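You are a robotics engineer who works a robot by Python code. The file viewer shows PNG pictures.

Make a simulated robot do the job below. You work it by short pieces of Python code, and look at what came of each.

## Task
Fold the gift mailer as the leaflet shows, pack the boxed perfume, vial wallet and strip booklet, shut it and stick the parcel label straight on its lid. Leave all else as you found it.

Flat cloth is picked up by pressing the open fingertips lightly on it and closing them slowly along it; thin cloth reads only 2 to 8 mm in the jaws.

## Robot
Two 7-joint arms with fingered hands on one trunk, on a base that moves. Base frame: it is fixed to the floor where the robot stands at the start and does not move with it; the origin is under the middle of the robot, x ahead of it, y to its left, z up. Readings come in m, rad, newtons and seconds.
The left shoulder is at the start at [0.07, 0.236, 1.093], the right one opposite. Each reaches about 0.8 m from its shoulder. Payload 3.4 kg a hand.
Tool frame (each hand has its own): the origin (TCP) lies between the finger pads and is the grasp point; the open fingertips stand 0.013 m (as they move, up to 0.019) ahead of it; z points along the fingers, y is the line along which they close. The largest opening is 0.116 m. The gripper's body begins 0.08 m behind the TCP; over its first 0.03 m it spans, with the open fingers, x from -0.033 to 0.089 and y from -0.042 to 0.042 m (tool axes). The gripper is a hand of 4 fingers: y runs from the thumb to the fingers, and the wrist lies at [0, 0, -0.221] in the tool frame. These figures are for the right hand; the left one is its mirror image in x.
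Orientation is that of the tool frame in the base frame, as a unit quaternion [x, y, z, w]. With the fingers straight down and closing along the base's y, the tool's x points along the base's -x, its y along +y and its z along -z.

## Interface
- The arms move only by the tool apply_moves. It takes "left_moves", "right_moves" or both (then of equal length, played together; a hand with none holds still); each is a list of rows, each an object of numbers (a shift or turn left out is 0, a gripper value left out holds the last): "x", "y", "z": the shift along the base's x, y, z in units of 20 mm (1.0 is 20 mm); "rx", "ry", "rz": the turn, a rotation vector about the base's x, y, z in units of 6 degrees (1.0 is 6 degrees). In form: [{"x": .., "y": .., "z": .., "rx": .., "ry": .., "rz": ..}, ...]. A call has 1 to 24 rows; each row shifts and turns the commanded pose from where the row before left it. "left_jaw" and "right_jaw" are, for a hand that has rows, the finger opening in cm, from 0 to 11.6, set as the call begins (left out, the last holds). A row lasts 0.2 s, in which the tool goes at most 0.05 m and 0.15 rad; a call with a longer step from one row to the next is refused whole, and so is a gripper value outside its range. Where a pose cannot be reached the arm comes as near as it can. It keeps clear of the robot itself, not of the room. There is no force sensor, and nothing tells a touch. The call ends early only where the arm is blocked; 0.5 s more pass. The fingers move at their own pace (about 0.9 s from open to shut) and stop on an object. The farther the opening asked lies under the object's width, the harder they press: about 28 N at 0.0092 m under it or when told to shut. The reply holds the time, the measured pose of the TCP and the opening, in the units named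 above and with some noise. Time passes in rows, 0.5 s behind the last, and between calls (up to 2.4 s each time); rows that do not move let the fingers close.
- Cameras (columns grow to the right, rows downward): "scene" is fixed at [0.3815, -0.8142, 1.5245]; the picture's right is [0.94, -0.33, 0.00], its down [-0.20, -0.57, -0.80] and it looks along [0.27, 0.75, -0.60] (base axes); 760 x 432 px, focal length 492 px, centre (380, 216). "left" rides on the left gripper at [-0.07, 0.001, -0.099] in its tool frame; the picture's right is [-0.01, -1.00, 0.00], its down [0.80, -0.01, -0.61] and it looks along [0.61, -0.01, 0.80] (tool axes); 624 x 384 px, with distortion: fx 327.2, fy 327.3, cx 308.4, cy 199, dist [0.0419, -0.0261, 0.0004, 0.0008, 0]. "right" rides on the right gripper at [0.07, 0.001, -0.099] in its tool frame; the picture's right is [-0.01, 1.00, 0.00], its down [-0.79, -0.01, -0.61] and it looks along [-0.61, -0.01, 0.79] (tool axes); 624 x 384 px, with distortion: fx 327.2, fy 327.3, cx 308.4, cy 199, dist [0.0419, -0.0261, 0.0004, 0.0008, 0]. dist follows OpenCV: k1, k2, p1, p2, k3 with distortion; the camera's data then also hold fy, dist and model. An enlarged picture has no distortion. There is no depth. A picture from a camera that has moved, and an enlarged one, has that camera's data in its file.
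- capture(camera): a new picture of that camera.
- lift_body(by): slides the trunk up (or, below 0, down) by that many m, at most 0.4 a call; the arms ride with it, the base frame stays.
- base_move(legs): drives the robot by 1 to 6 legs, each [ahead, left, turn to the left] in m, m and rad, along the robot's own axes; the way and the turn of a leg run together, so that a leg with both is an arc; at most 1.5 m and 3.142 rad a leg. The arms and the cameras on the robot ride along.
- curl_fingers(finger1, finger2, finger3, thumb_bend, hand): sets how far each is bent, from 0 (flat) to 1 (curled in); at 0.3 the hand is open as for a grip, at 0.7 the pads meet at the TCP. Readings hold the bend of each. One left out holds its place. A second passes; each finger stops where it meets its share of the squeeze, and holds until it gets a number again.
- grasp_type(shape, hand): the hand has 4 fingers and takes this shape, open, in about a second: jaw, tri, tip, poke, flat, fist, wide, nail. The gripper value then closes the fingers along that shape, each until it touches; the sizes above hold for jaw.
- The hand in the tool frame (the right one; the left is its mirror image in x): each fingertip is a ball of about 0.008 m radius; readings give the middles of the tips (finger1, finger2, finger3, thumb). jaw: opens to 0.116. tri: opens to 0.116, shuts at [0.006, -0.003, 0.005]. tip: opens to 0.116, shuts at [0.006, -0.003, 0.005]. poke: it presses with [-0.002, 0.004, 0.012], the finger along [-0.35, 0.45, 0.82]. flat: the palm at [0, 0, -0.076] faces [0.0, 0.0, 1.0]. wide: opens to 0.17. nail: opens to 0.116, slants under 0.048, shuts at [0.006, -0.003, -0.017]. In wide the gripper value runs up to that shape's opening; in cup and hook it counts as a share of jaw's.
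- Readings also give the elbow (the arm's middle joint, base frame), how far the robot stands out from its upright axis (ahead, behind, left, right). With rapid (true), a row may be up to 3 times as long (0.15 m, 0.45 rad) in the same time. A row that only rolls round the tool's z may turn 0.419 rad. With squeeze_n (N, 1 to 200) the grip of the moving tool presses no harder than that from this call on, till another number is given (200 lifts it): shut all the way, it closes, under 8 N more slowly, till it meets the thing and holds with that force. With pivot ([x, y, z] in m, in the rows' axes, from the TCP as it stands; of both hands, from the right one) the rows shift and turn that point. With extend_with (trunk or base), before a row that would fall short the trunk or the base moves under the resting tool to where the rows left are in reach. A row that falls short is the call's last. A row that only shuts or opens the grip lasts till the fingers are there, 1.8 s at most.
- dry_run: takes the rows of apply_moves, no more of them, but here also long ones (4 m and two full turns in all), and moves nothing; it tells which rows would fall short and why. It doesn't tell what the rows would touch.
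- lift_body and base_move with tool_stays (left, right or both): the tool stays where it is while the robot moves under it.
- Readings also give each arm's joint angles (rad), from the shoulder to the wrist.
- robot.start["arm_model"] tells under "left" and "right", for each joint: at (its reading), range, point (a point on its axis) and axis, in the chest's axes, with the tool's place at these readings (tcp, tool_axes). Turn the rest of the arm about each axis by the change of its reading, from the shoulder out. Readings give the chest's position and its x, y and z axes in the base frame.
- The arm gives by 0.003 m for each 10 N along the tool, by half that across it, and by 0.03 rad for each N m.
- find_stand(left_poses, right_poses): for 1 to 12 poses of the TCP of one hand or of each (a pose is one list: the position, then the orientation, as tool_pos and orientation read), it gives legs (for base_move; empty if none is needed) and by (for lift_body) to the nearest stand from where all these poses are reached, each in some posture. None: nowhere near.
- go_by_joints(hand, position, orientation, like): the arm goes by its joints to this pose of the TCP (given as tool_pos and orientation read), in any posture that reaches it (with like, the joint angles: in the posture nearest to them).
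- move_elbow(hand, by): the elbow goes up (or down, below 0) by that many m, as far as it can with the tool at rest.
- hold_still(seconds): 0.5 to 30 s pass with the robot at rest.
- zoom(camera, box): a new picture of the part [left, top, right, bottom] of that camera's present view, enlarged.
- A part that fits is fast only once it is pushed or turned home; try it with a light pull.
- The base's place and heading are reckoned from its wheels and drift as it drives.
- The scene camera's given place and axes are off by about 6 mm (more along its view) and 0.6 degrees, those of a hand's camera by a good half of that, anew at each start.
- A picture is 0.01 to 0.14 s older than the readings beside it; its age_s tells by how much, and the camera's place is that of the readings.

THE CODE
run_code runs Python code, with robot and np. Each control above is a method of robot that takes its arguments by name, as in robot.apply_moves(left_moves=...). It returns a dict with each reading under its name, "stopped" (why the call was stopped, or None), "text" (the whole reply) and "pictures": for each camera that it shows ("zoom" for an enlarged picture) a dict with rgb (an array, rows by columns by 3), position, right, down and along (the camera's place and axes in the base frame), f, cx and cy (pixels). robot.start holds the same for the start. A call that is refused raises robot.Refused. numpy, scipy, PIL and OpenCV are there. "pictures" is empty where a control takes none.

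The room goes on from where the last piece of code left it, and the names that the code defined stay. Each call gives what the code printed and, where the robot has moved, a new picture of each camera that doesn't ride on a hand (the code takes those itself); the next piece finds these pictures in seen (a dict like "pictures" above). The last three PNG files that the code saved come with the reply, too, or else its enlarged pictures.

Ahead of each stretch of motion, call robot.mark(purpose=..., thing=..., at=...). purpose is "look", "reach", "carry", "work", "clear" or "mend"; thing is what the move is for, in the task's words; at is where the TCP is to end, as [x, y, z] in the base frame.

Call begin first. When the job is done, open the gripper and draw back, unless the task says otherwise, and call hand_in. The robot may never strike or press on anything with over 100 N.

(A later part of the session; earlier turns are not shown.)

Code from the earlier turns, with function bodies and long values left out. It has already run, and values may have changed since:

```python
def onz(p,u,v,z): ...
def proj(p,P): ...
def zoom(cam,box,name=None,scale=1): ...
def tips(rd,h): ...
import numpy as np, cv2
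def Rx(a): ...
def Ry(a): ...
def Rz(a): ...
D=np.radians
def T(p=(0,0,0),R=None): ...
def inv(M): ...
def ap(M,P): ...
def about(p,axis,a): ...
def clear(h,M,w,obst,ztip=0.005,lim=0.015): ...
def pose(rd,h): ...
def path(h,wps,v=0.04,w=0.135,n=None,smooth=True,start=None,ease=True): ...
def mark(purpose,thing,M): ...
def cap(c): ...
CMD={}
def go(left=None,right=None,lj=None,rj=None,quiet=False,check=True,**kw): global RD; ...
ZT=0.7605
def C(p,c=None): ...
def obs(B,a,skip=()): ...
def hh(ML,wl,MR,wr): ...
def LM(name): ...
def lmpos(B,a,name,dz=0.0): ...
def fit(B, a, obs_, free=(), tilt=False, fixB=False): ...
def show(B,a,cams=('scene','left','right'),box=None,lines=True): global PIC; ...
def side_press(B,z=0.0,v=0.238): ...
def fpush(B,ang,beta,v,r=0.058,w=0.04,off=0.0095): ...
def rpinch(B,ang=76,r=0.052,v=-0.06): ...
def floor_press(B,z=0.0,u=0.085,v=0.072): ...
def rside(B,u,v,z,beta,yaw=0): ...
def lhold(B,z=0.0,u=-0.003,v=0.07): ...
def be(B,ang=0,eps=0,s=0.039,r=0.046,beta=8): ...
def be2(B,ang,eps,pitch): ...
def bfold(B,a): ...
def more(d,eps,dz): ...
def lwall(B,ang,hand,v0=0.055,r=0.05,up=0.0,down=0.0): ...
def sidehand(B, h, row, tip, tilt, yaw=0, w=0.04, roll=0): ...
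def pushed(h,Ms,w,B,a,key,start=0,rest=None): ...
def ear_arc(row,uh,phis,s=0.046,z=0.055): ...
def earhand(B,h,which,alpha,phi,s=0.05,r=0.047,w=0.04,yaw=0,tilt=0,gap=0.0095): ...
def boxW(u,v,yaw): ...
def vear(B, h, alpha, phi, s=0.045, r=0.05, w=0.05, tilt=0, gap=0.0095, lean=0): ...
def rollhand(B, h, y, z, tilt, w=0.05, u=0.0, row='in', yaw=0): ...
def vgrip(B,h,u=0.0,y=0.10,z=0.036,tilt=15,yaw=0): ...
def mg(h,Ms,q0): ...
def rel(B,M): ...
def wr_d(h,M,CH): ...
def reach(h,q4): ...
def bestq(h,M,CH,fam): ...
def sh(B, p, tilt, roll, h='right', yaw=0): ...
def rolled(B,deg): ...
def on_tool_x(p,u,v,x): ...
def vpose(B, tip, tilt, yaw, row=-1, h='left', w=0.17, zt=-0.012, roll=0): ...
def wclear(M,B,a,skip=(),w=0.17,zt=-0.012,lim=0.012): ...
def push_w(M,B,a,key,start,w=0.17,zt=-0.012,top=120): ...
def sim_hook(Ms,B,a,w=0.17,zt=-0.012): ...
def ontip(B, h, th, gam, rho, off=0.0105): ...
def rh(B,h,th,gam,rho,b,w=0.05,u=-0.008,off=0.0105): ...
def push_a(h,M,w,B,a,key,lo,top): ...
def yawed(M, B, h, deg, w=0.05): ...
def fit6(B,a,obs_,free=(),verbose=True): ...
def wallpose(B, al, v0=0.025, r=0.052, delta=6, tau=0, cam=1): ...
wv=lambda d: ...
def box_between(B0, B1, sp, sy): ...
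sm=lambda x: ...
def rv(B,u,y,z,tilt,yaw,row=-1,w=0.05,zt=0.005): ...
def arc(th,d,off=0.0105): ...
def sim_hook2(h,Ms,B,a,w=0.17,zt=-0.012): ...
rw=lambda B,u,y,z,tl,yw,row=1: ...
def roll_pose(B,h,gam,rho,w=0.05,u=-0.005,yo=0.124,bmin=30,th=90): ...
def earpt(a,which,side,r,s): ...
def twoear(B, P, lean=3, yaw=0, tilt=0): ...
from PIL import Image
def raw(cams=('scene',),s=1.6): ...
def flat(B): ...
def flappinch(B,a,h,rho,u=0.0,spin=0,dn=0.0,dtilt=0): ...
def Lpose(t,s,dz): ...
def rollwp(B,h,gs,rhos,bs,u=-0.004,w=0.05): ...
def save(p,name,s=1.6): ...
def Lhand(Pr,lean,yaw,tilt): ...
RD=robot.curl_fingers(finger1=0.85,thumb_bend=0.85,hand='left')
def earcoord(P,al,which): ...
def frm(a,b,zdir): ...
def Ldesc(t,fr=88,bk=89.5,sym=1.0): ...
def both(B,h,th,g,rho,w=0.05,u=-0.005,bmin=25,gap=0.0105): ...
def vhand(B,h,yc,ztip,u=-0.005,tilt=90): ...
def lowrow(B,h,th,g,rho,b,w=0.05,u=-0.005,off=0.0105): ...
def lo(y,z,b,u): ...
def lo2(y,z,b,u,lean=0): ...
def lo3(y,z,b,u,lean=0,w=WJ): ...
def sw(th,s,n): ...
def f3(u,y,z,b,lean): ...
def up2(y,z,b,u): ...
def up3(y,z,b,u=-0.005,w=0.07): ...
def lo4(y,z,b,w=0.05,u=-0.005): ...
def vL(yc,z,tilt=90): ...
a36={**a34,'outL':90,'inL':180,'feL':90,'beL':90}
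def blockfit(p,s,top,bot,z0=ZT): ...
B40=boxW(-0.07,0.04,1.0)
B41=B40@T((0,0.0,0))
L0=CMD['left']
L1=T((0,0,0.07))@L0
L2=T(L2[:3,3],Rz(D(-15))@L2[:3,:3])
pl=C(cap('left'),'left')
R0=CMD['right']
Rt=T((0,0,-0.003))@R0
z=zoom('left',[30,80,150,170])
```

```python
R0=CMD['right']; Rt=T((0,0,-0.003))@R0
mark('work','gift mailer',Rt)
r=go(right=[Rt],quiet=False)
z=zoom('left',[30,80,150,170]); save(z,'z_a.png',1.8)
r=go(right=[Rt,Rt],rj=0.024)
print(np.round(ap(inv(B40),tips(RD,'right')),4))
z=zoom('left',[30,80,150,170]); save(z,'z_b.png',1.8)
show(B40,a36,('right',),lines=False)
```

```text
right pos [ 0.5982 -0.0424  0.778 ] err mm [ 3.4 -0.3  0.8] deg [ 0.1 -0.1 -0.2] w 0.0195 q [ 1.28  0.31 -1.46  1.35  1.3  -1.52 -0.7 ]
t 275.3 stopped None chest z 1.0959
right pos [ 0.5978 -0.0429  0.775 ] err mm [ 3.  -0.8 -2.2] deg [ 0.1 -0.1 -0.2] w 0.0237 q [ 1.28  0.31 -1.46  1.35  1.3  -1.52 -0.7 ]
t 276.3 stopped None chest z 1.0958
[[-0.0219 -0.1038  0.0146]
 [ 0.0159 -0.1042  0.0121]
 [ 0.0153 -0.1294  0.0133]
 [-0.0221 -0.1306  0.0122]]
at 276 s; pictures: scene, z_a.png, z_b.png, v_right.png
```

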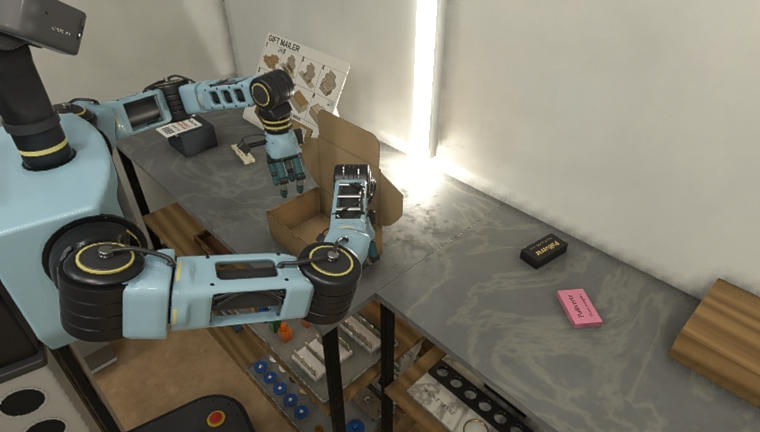

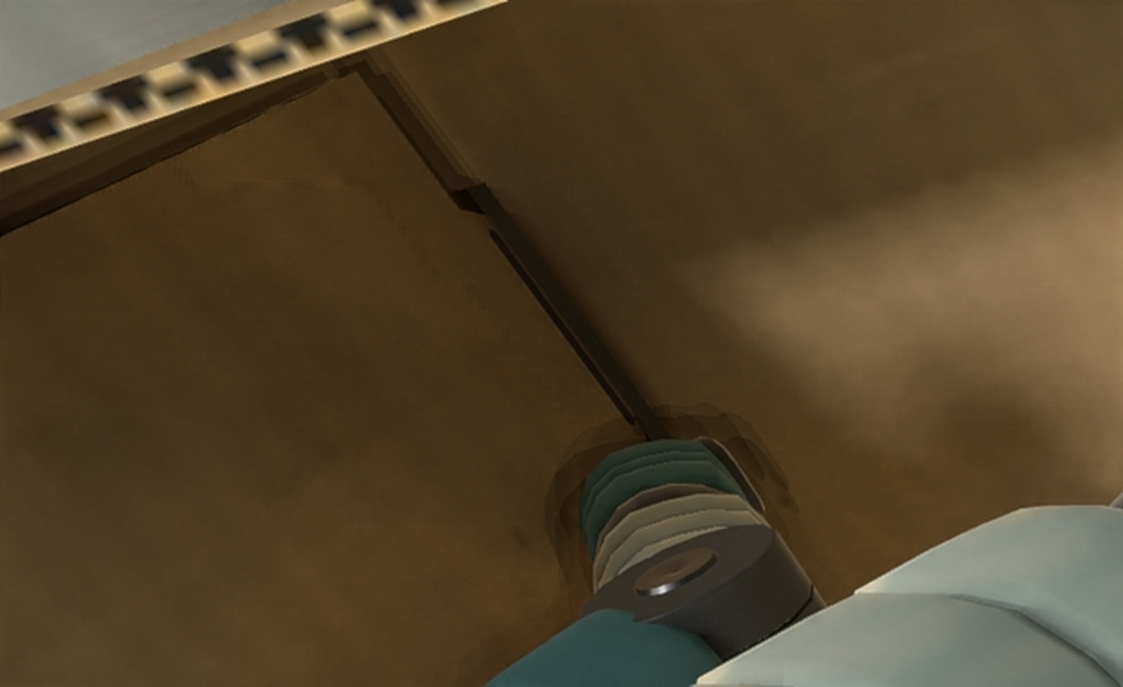

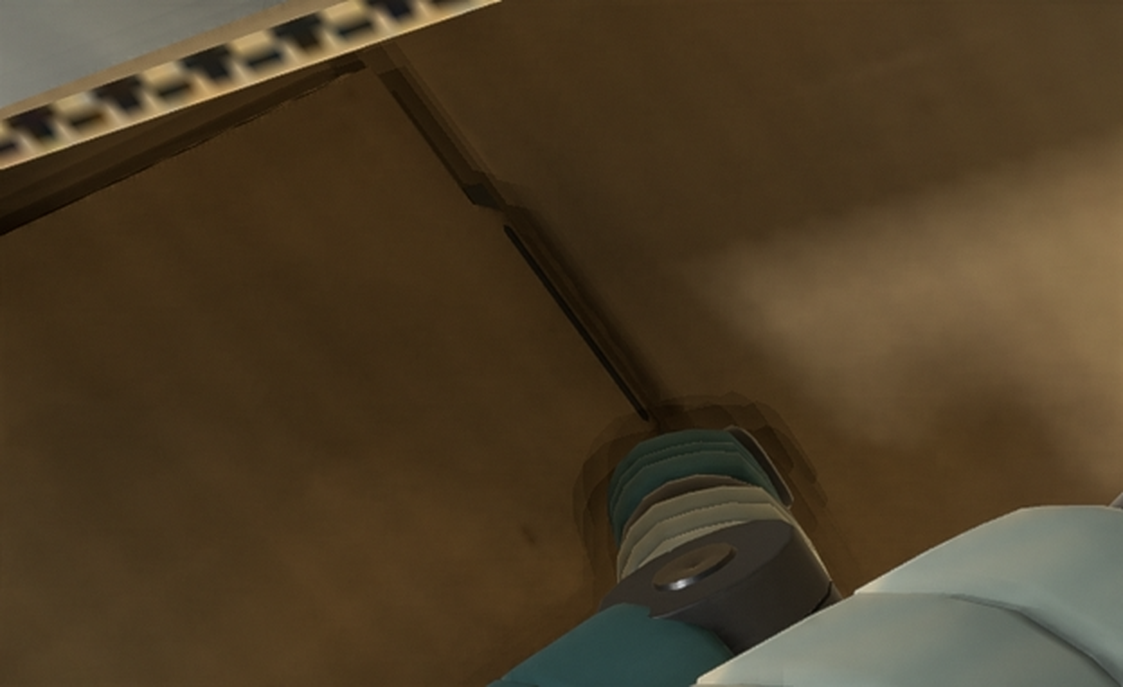

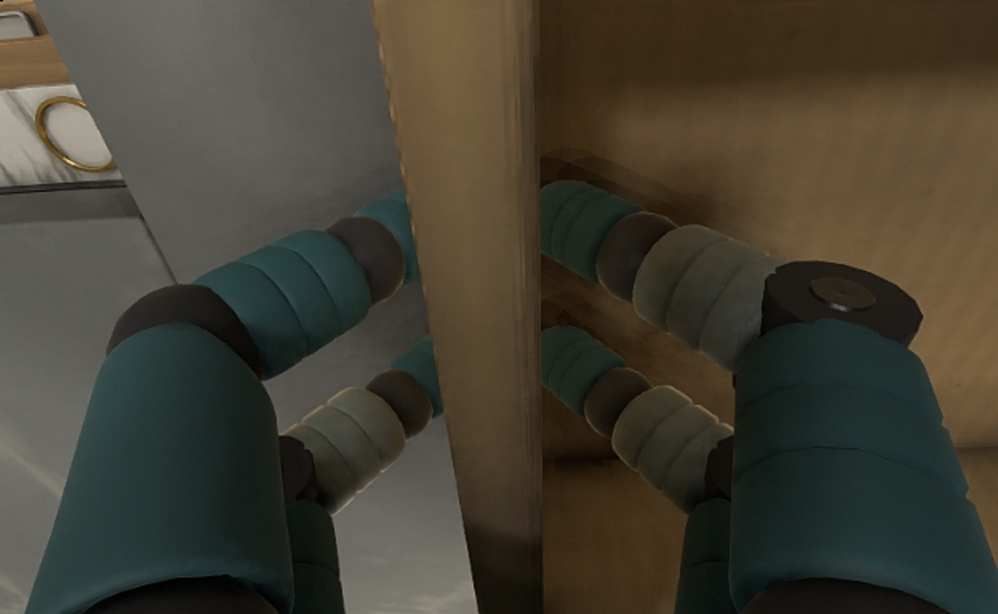

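```python
def enh(p,name,s=1.8,g=2.6):
    a=p['rgb'].astype(float); lo,hi=np.percentile(a,0.2),np.percentile(a,97)
    a=np.clip((a-lo)/(hi-lo),0,1)**0.8*255
    im=Image.fromarray(a.astype(np.uint8)); im.resize((int(im.width*s),int(im.height*s)),Image.LANCZOS).save(name)
z=zoom('left',[60,92,116,128]); enh(z,'z_a.png')
z=zoom('scene',[298,212,330,232]); enh(z,'z_b.png')
```

```text
at 276 s; pictures: z_a.png, z_b.png
```

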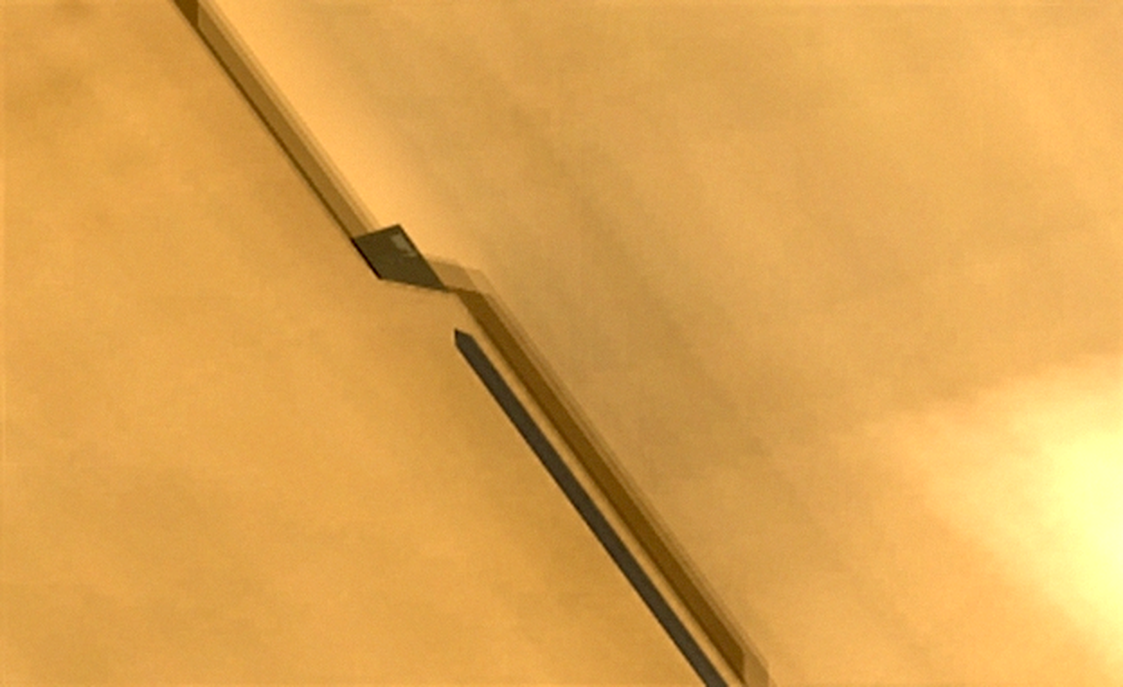

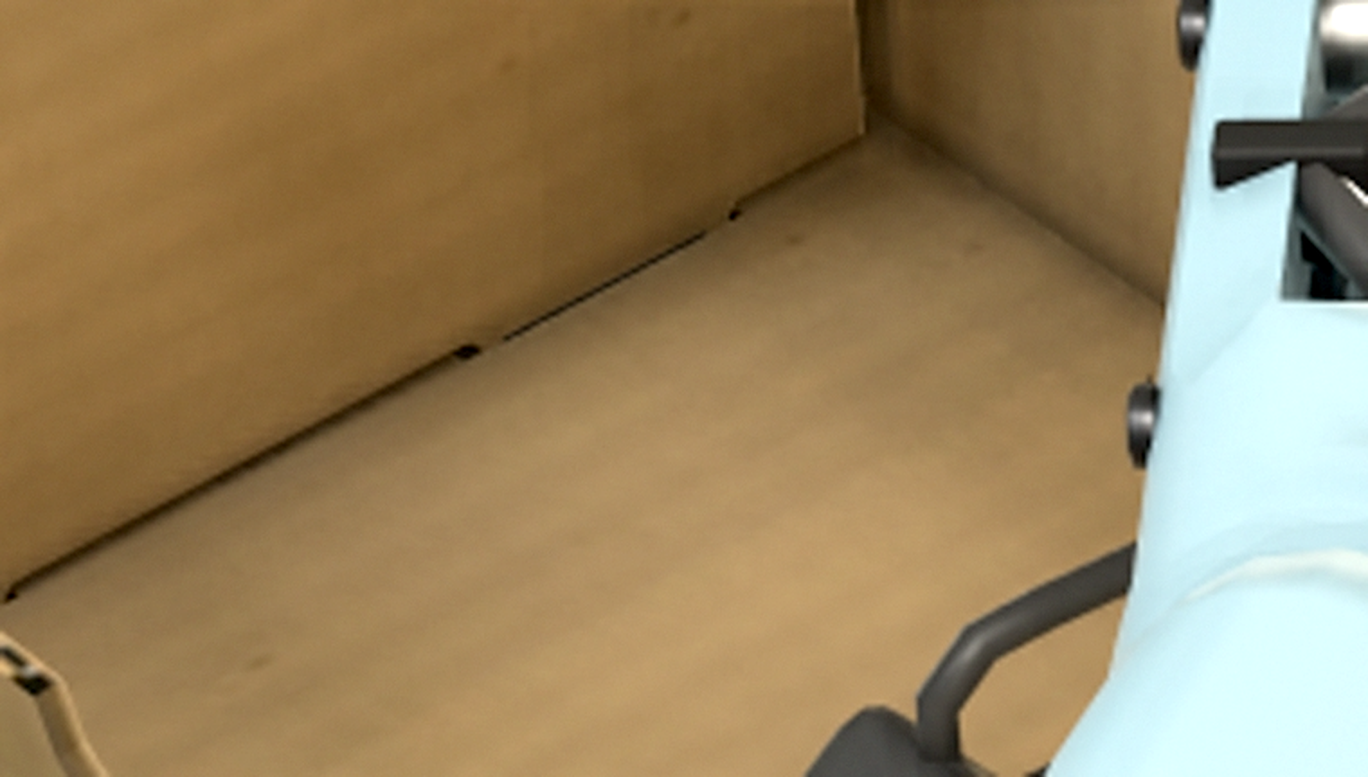

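```python
z=zoom('scene',[362,222,386,238]); enh(z,'z_a.png')
z=zoom('scene',[260,202,284,218]); enh(z,'z_b.png')
z=zoom('right',[200,0,400,384]); enh(z,'z_c.png')
```

```text
at 276 s; pictures: z_a.png, z_b.png, z_c.png
```

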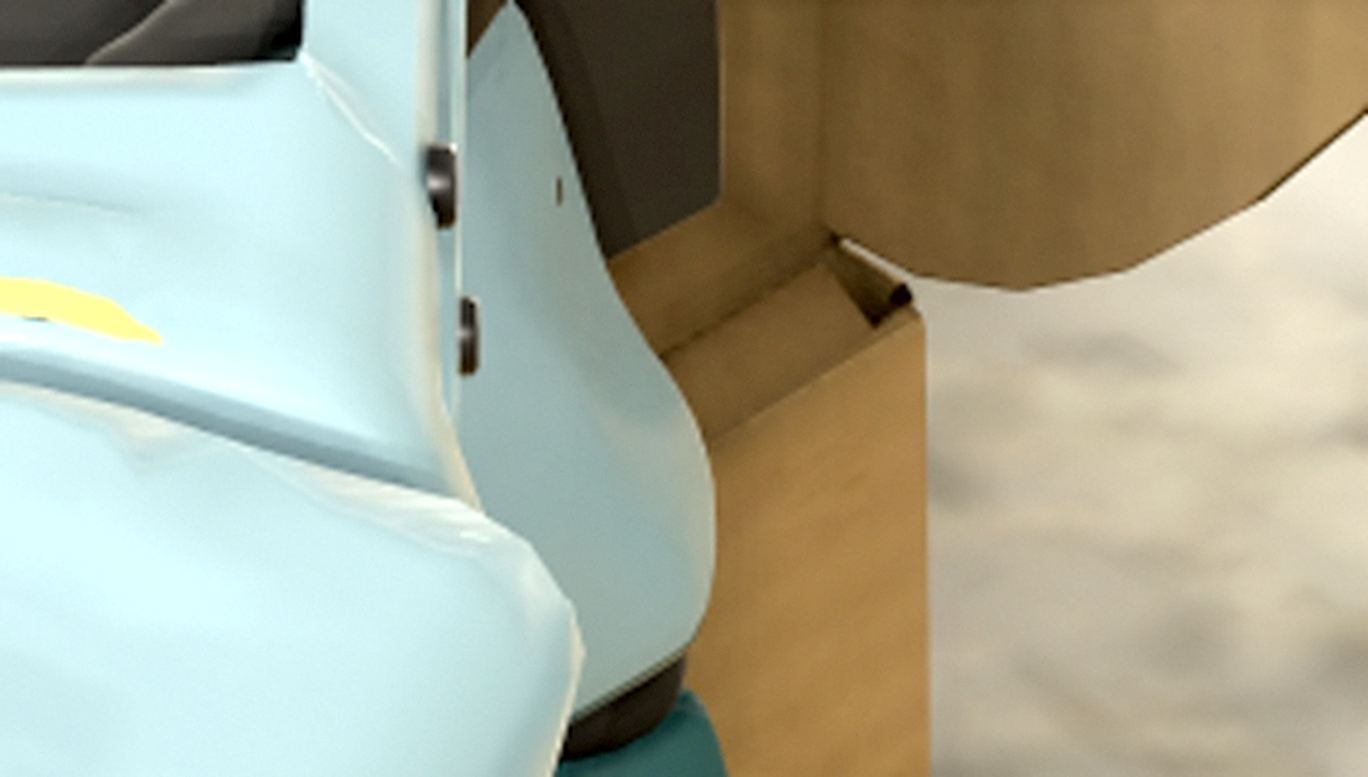

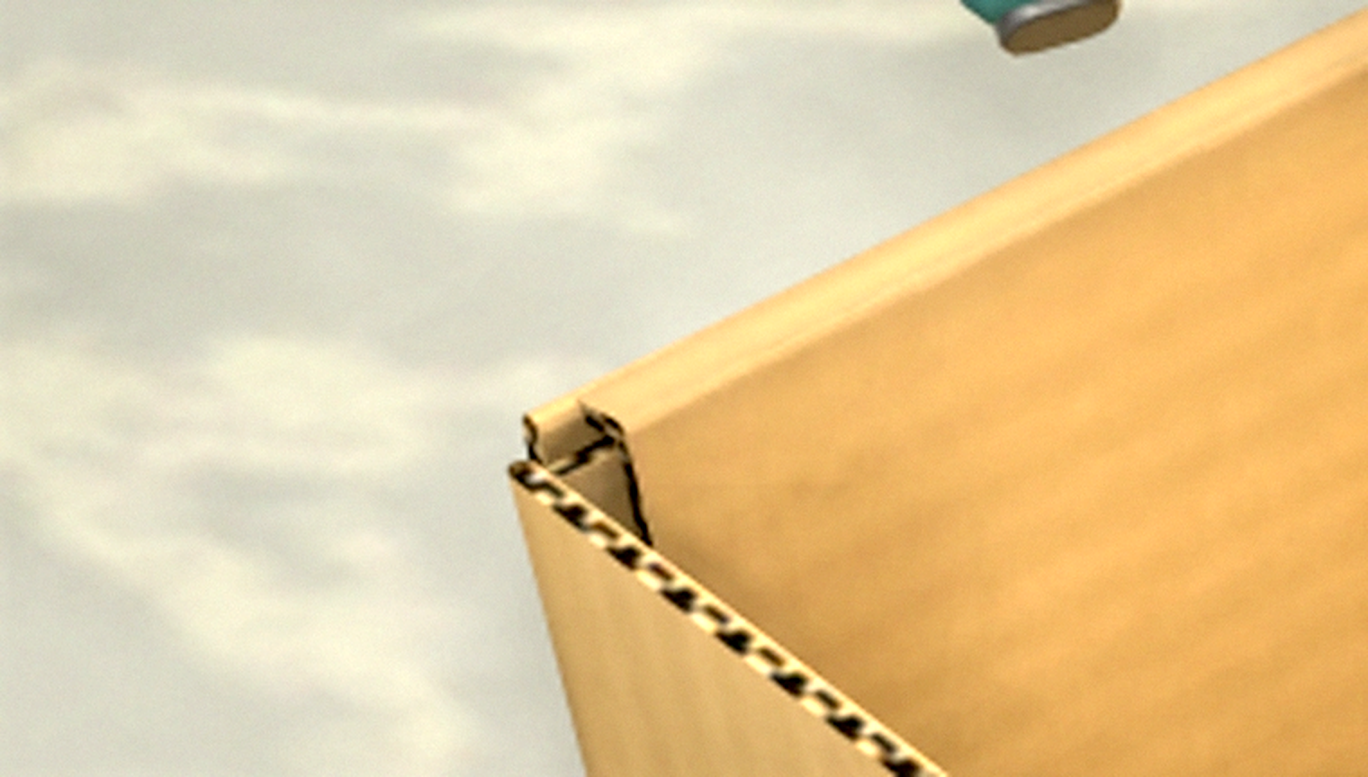

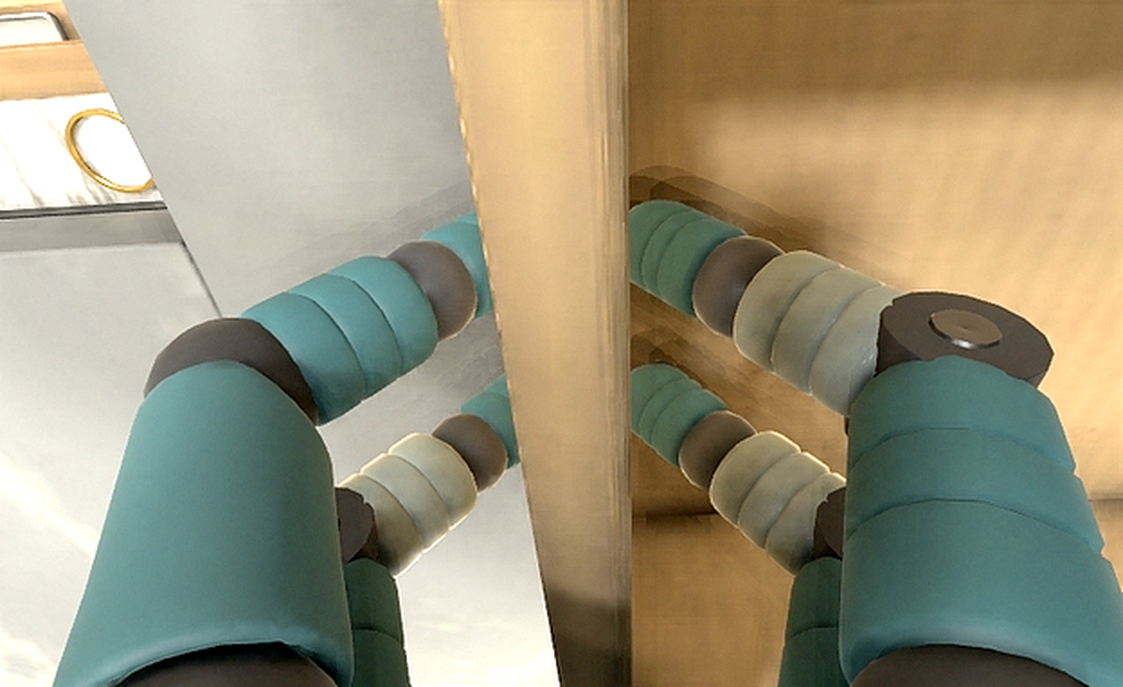

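```python
pl=C(cap('left'),'left')
# box pose from the right pinch and pictures
show(B40,a36,('scene','left'),box=[235,140,415,310])
RM=pose(RD,'right')
print(np.round((inv(B40)@RM)[:3,3],4))
def lpress(B,p,tilt,yaw=0,pitch=0):
    # lower tip of the back pair (tool x=+0.019,y=+0.006) centre at p
    R=Rz(D(yaw))@Rx(D(-tilt))@Ry(D(pitch))@np.diag([1,-1,-1.])
    cands=[np.array([0.019,s*0.007,0.002]) for s in (1,-1)]
    c=min(cands,key=lambda c:(R@c)[2])
    return B@T(np.array(p)-R@c,R)
ob=obs(B40,a36)
for roll in (0,8,15):
    RR=about(ap(B40,[0,-0.117,0.013]),B40[:3,0],D(roll))@RM
    for tilt in (45,55,62,70):
        for u in (-0.055,-0.062):
            M=lpress(B40,(u,-0.109,0.092),tilt)
            print(roll,tilt,u,np.round((inv(B40)@RR)[:3,2],2),np.round((inv(B40)@M)[:3,2],2),hh(M,0.0,RR,0.01),clear('left',M,0.0,ob,ztip=0.002,lim=0.008))
```

```text
[-0.0032 -0.1181  0.0145]
0 45 -0.055 [ 0.  0. -1.] [ 0.   -0.71 -0.71] (-11, 'f+1+1_1', 'cam') [('feR', 'f+1-1_2', 8), ('outR', 'f+1-1_2', 5), ('spR', 'f+1-1_2', 2), ('inR', 'f+1-1_2', 4)]
0 45 -0.062 [ 0.  0. -1.] [ 0.   -0.71 -0.71] (-17, 'f+1+1_1', 'cam') [('feR', 'f+1-1_2', 8), ('outR', 'f+1-1_2', 5), ('spR', 'f+1-1_2', 2), ('inR', 'f+1-1_2', 4)]
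0 55 -0.055 [ 0.  0. -1.] [ 0.   -0.82 -0.57] (-10, 'f-1+1_1', 'cam') [('front', 'f-1-1_0', 5), ('feR', 'f+1-1_2', 7), ('outR', 'f+1-1_2', 4), ('spR', 'f+1-1_2', 2), ('inR', 'f+1-1_2', 3)]
0 55 -0.062 [ 0.  0. -1.] [ 0.   -0.82 -0.57] (-13, 'f+1+1_1', 'cam') [('front', 'f+1-1_0', 7), ('feR', 'f+1-1_2', 7), ('outR', 'f+1-1_2', 4), ('spR', 'f+1-1_2', 2), ('inR', 'f+1-1_2', 3)]
0 62 -0.055 [ 0.  0. -1.] [ 0.   -0.88 -0.47] (-8, 'f-1+1_1', 'cam') [('front', 'f-1-1_0', 2), ('feR', 'f+1-1_2', 7), ('outR', 'f+1-1_2', 4), ('spR', 'f+1-1_2', 2), ('inR', 'f+1-1_2', 3)]
0 62 -0.062 [ 0.  0. -1.] [ 0.   -0.88 -0.47] (-10, 'f+1+1_1', 'cam') [('front', 'f+1-1_0', 5), ('feR', 'f+1-1_2', 7), ('outR', 'f+1-1_2', 4), ('spR', 'f+1-1_2', 2), ('inR', 'f+1-1_2', 3)]
0 70 -0.055 [ 0.  0. -1.] [ 0.   -0.94 -0.34] (-6, 'f-1+1_2', 'cam') [('front', 'f-1-1_0', 2), ('feR', 'f+1-1_2', 7), ('outR', 'f+1-1_2', 4), ('spR', 'f+1-1_2', 1), ('inR', 'f+1-1_2', 2)]
0 70 -0.062 [ 0.  0. -1.] [ 0.   -0.94 -0.34] (-6, 'f+1+1_1', 'cam') [('front', 'f+1-1_0', 5), ('feR', 'f+1-1_2', 7), ('outR', 'f+1-1_2', 4), ('spR', 'f+1-1_2', 1), ('inR', 'f+1-1_2', 2)]
8 45 -0.055 [-0.    0.14 -0.99] [ 0.   -0.71 -0.71] (-4, 'f-1+1_1', 'cam') [('feR', 'f+1-1_2', 8), ('outR', 'f+1-1_2', 5), ('spR', 'f+1-1_2', 2), ('inR', 'f+1-1_2', 4)]
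8 45 -0.062 [-0.    0.14 -0.99] [ 0.   -0.71 -0.71] (-4, 'f+1+1_1', 'cam') [('feR', 'f+1-1_2', 8), ('outR', 'f+1-1_2', 5), ('spR', 'f+1-1_2', 2), ('inR', 'f+1-1_2', 4)]
8 55 -0.055 [-0.    0.14 -0.99] [ 0.   -0.82 -0.57] (-1, 'f-1+1_2', 'cam') [('front', 'f-1-1_0', 5), ('feR', 'f+1-1_2', 7), ('outR', 'f+1-1_2', 4), ('spR', 'f+1-1_2', 2), ('inR', 'f+1-1_2', 3)]
8 55 -0.062 [-0.    0.14 -0.99] [ 0.   -0.82 -0.57] (1, 'f+1+1_1', 'cam') [('front', 'f+1-1_0', 7), ('feR', 'f+1-1_2', 7), ('outR', 'f+1-1_2', 4), ('spR', 'f+1-1_2', 2), ('inR', 'f+1-1_2', 3)]
8 62 -0.055 [-0.    0.14 -0.99] [ 0.   -0.88 -0.47] (1, 'f-1+1_2', 'cam') [('front', 'f-1-1_0', 2), ('feR', 'f+1-1_2', 7), ('outR', 'f+1-1_2', 4), ('spR', 'f+1-1_2', 2), ('inR', 'f+1-1_2', 3)]
8 62 -0.062 [-0.    0.14 -0.99] [ 0.   -0.88 -0.47] (3, 'f+1+1_2', 'cam') [('front', 'f+1-1_0', 5), ('feR', 'f+1-1_2', 7), ('outR', 'f+1-1_2', 4), ('spR', 'f+1-1_2', 2), ('inR', 'f+1-1_2', 3)]
8 70 -0.055 [-0.    0.14 -0.99] [ 0.   -0.94 -0.34] (3, 'f-1+1_2', 'cam') [('front', 'f-1-1_0', 2), ('feR', 'f+1-1_2', 7), ('outR', 'f+1-1_2', 4), ('spR', 'f+1-1_2', 1), ('inR', 'f+1-1_2', 2)]
8 70 -0.062 [-0.    0.14 -0.99] [ 0.   -0.94 -0.34] (5, 'f+1+1_2', 'cam') [('front', 'f+1-1_0', 5), ('feR', 'f+1-1_2', 7), ('outR', 'f+1-1_2', 4), ('spR', 'f+1-1_2', 1), ('inR', 'f+1-1_2', 2)]
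15 45 -0.055 [-0.    0.26 -0.97] [ 0.   -0.71 -0.71] (6, 'f-1+1_1', 'cam') [('feR', 'f+1-1_2', 8), ('outR', 'f+1-1_2', 5), ('spR', 'f+1-1_2', 2), ('inR', 'f+1-1_2', 4)]
15 45 -0.062 [-0.    0.26 -0.97] [ 0.   -0.71 -0.71] (8, 'f+1+1_1', 'cam') [('feR', 'f+1-1_2', 8), ('outR', 'f+1-1_2', 5), ('spR', 'f+1-1_2', 2), ('inR', 'f+1-1_2', 4)]
15 55 -0.055 [-0.    0.26 -0.97] [ 0.   -0.82 -0.57] (9, 'f-1+1_2', 'cam') [('front', 'f-1-1_0', 5), ('feR', 'f+1-1_2', 7), ('outR', 'f+1-1_2', 4), ('spR', 'f+1-1_2', 2), ('inR', 'f+1-1_2', 3)]
15 55 -0.062 [-0.    0.26 -0.97] [ 0.   -0.82 -0.57] (11, 'f+1+1_2', 'cam') [('front', 'f+1-1_0', 7), ('feR', 'f+1-1_2', 7), ('outR', 'f+1-1_2', 4), ('spR', 'f+1-1_2', 2), ('inR', 'f+1-1_2', 3)]
15 62 -0.055 [-0.    0.26 -0.97] [ 0.   -0.88 -0.47] (9, 'f+1+1_2', 'body') [('front', 'f-1-1_0', 2), ('feR', 'f+1-1_2', 7), ('outR', 'f+1-1_2', 4), ('spR', 'f+1-1_2', 2), ('inR', 'f+1-1_2', 3)]
15 62 -0.062 [-0.    0.26 -0.97] [ 0.   -0.88 -0.47] (12, 'f+1+1_2', 'cam') [('front', 'f+1-1_0', 5), ('feR', 'f+1-1_2', 7), ('outR', 'f+1-1_2', 4), ('spR', 'f+1-1_2', 2), ('inR', 'f+1-1_2', 3)]
15 70 -0.055 [-0.    0.26 -0.97] [ 0.   -0.94 -0.34] (9, 'f+1+1_2', 'body') [('front', 'f-1-1_0', 2), ('feR', 'f+1-1_2', 7), ('outR', 'f+1-1_2', 4), ('spR', 'f+1-1_2', 1), ('inR', 'f+1-1_2', 2)]
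15 70 -0.062 [-0.    0.26 -0.97] [ 0.   -0.94 -0.34] (13, 'f+1+1_2', 'cam') [('front', 'f+1-1_0', 5), ('feR', 'f+1-1_2', 7), ('outR', 'f+1-1_2', 4), ('spR', 'f+1-1_2', 1), ('inR', 'f+1-1_2', 2)]
at 276 s; pictures: v_scene.png, v_left.png
```

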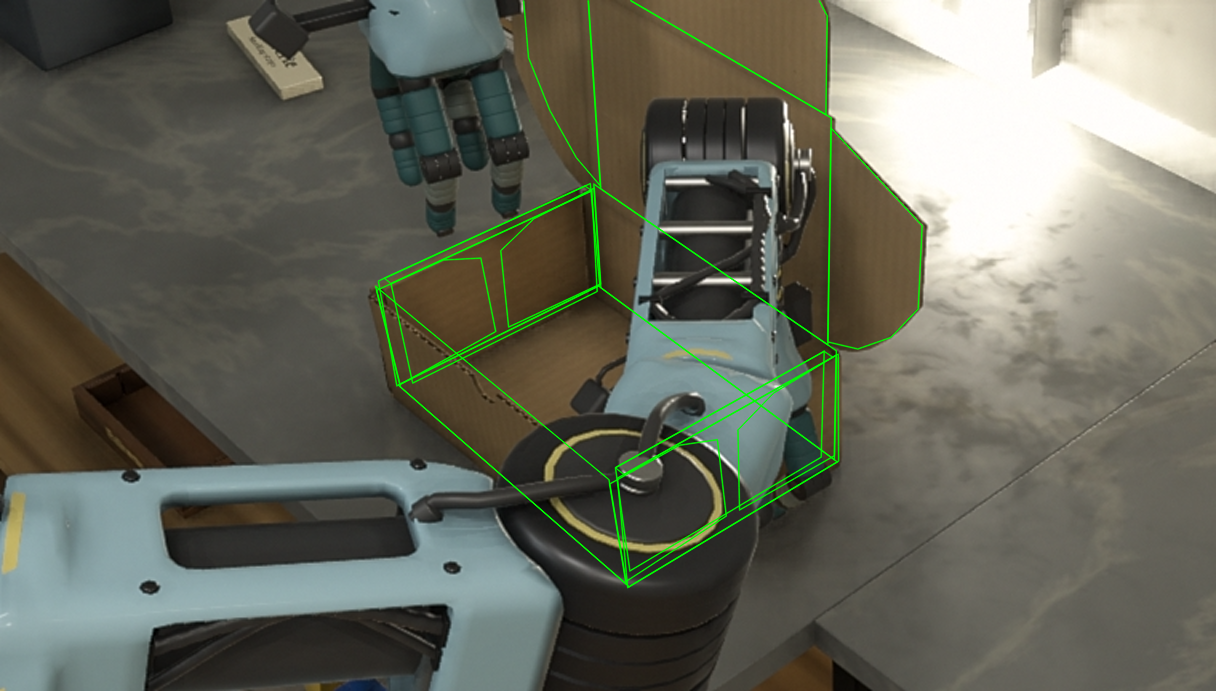

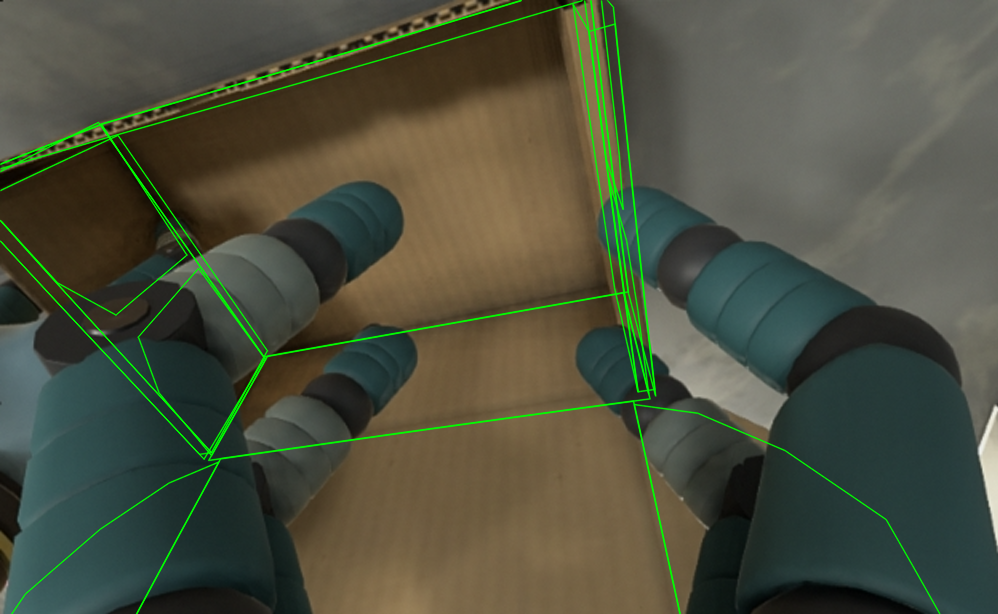

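```python
R0=CMD['right']
Rt=T((0,0,-0.001))@R0
mark('work','gift mailer',Rt)
r=go(right=[R0,Rt,Rt],rj=0.0208)
print(np.round(ap(inv(B40),tips(RD,'right')),4),RD['right_bend'])
z=zoom('left',[60,92,116,128]); enh(z,'z_a.png')
z=zoom('scene',[362,222,386,238]); enh(z,'z_b.png')
```

```text
right pos [ 0.5976 -0.0434  0.7754] err mm [ 2.8 -1.3 -0.8] deg [ 0.3 -0.2 -0.2] w 0.0208 q [ 1.28  0.31 -1.46  1.35  1.29 -1.52 -0.7 ]
t 277.9 stopped None chest z 1.0967
[[-0.0219 -0.0992  0.0103]
 [ 0.0166 -0.0997  0.0096]
 [ 0.0151 -0.1378  0.0098]
 [-0.0223 -0.1373  0.0097]] [0.62, 0.62, 0.63, 0.63]
at 278 s; pictures: scene, z_a.png, z_b.png
```

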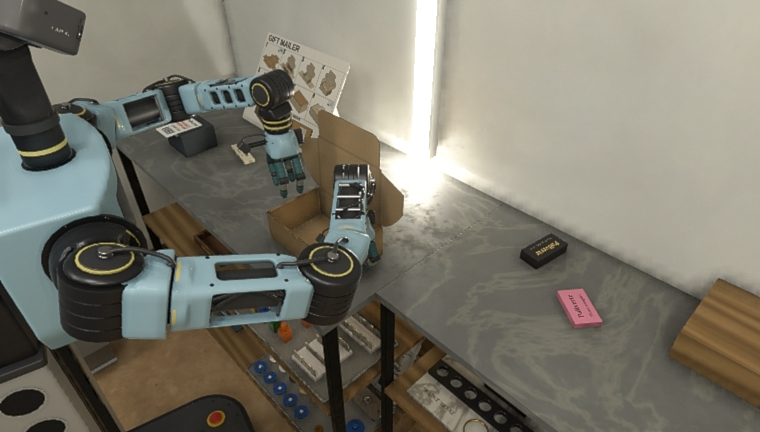

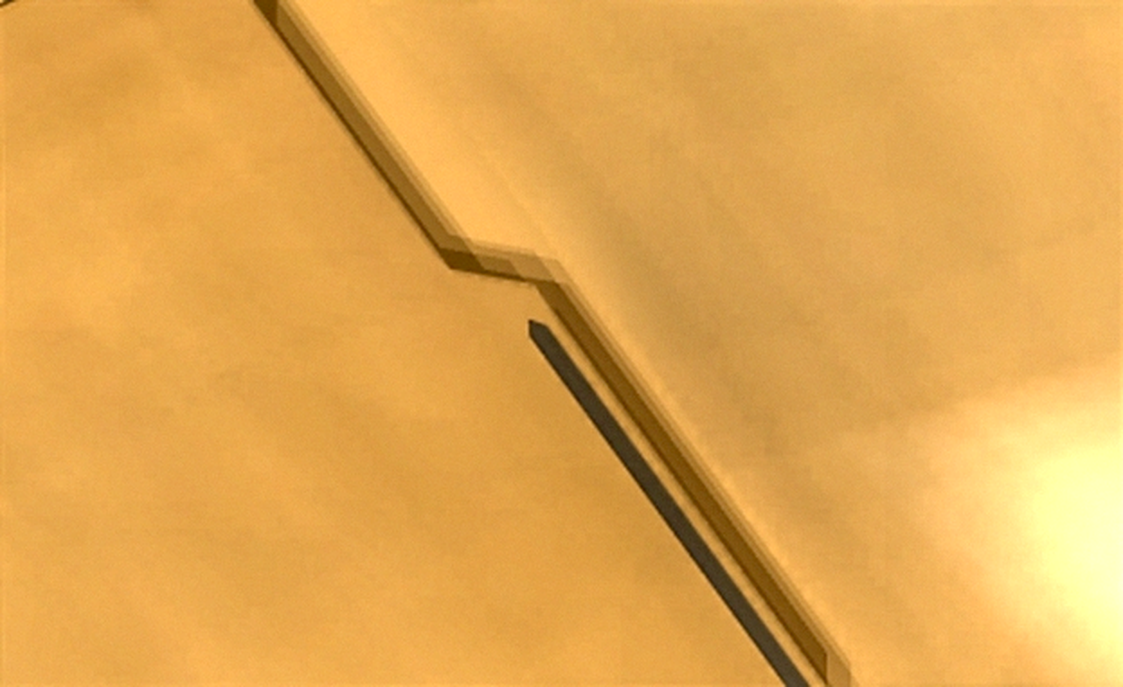

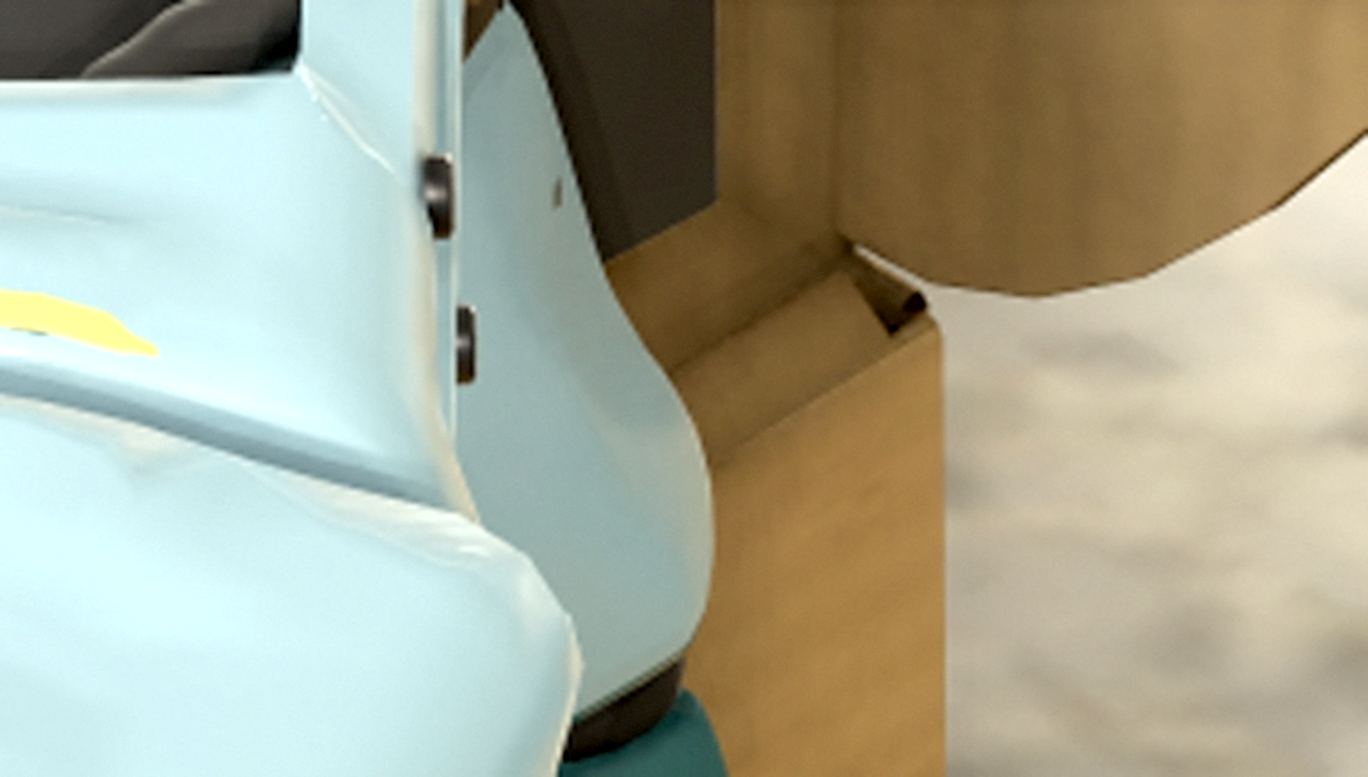

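```python
R0=CMD['right']
tp=tips(RD,'right'); piv=tp[2:].mean(0)+(R0[:3,3]-pose(RD,'right')[:3,3])
ax=B40[:3,0]
Rs=[T((0,0,0.0005))@about(piv,ax,D(a))@R0 for a in (4,11,16,18)]
print(mg('right',Rs,np.array(RD['right_joint angles']))[0])
mark('work','gift mailer',Rs[-1])
r=go(right=Rs,quiet=True)
r=go(right=[Rs[-1]]*3,rj=0.0,squeeze_n=10)
print(np.round(ap(inv(B40),tips(RD,'right')),4),RD['right_bend'])
z=zoom('left',[52,84,124,132]); enh(z,'z_a.png')
z=zoom('scene',[362,222,386,238]); enh(z,'z_b.png')
show(B40,a36,('right',),lines=False)
```

```text
['j6:0.58', 'j6:0.63', 'j6:0.66', 'j6:0.67']
right pos [ 0.5973 -0.0447  0.783 ] err mm [ 1.6 -0.3  0.7] deg [-0.  -0.  -0.1] w 0.0167 q [ 1.18  0.48 -1.34  1.41  1.46 -1.36 -0.86]
t 280.7 stopped None chest z 1.0975
[[-0.0232 -0.1099  0.0235]
 [ 0.0155 -0.1078  0.023 ]
 [ 0.0145 -0.1301  0.016 ]
 [-0.0236 -0.1309  0.0153]] [0.7, 0.69, 0.68, 0.64]
at 281 s; pictures: scene, z_a.png, z_b.png, v_right.png
```

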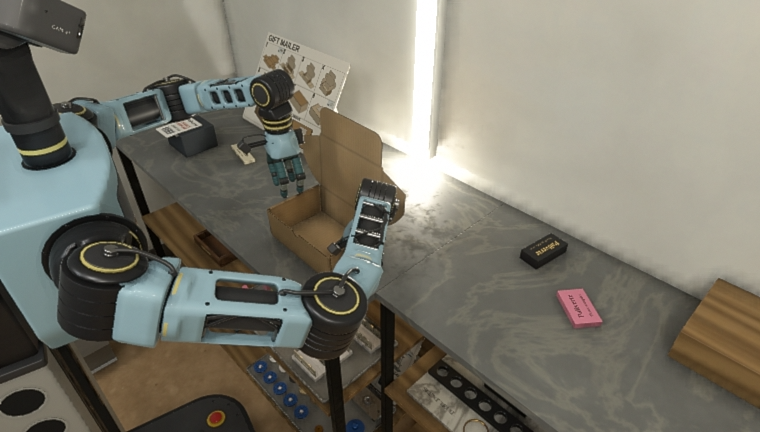

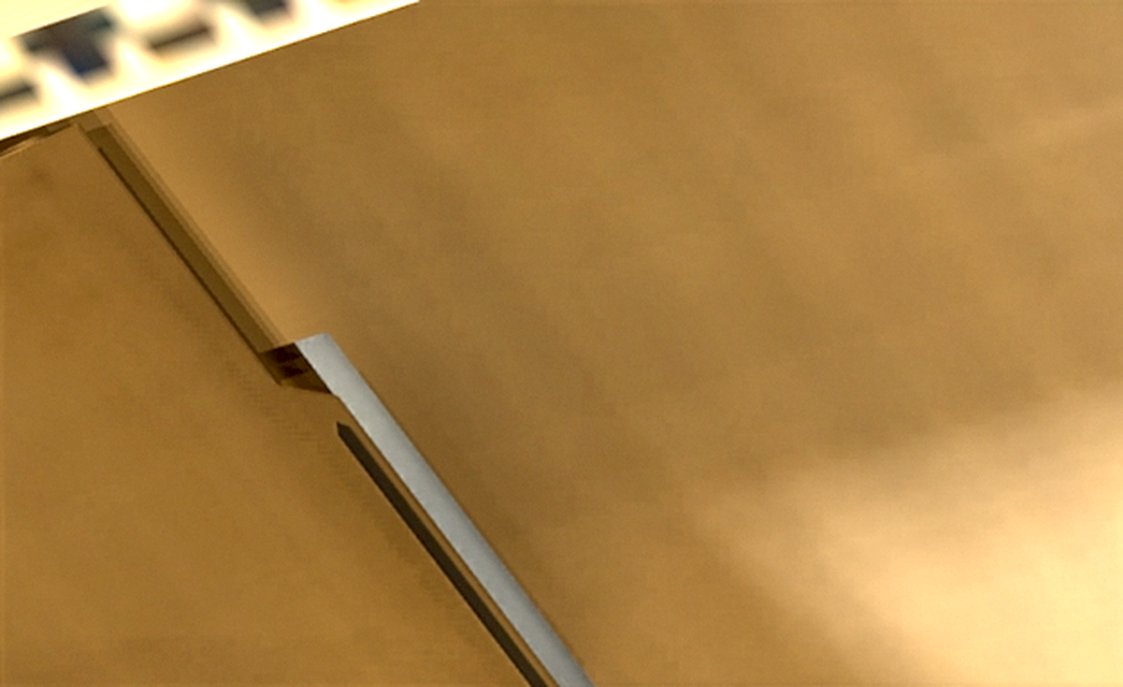

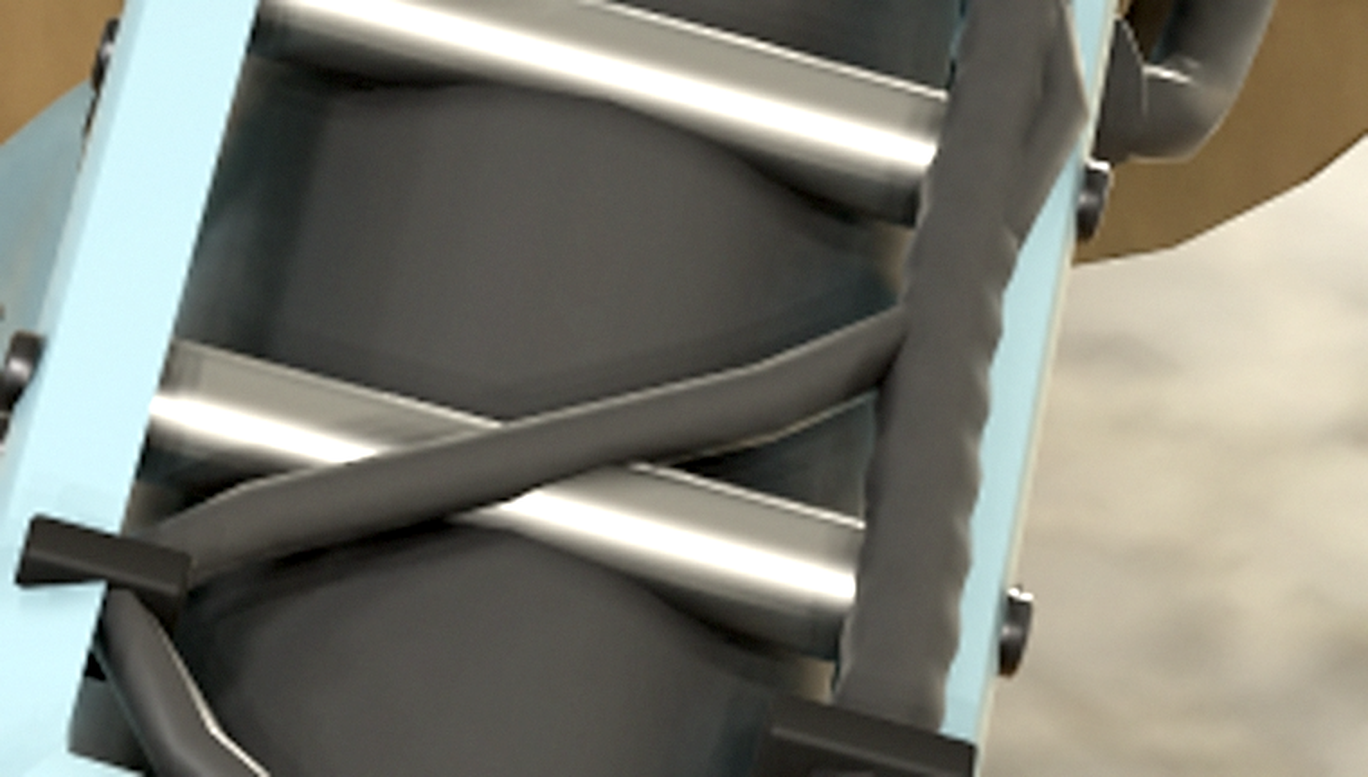

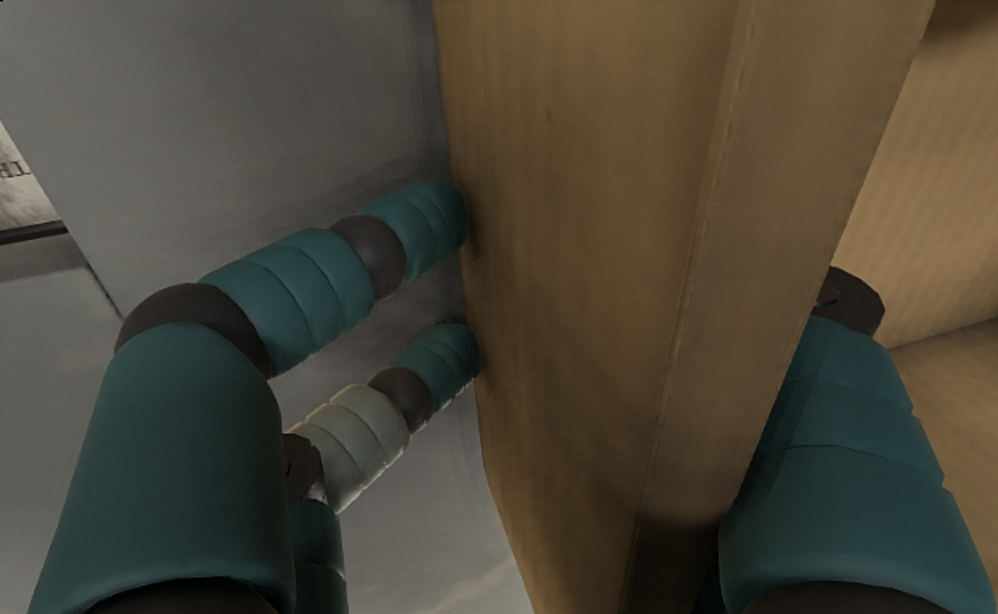

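```python
pr=PIC['right']
for nm,pts,z in [('outer edge',[(735,0),(680,330),(635,600)],0.086),('inner edge',[(935,0),(830,265),(725,510)],0.089),('wall foot',[(435,0),(458,230),(485,465)],0.006)]:
    print(nm,[np.round(ap(inv(B40),onz(pr,u/1.6,v/1.6,ZT+z)),4).tolist() for u,v in pts])
show(B40@T((0,-0.008,0)),a36,('scene','left'),box=[235,140,415,310])
```

```text
outer edge [[-0.0666, -0.1271, 0.086], [-0.0419, -0.1252, 0.086], [0.01, -0.122, 0.086]]
inner edge [[-0.0661, -0.1155, 0.089], [-0.048, -0.115, 0.089], [-0.0142, -0.1154, 0.089]]
wall foot [[-0.0587, -0.1272, 0.006], [-0.0122, -0.1263, 0.006], [0.0785, -0.1233, 0.006]]
at 281 s; pictures: v_scene.png, v_left.png
```

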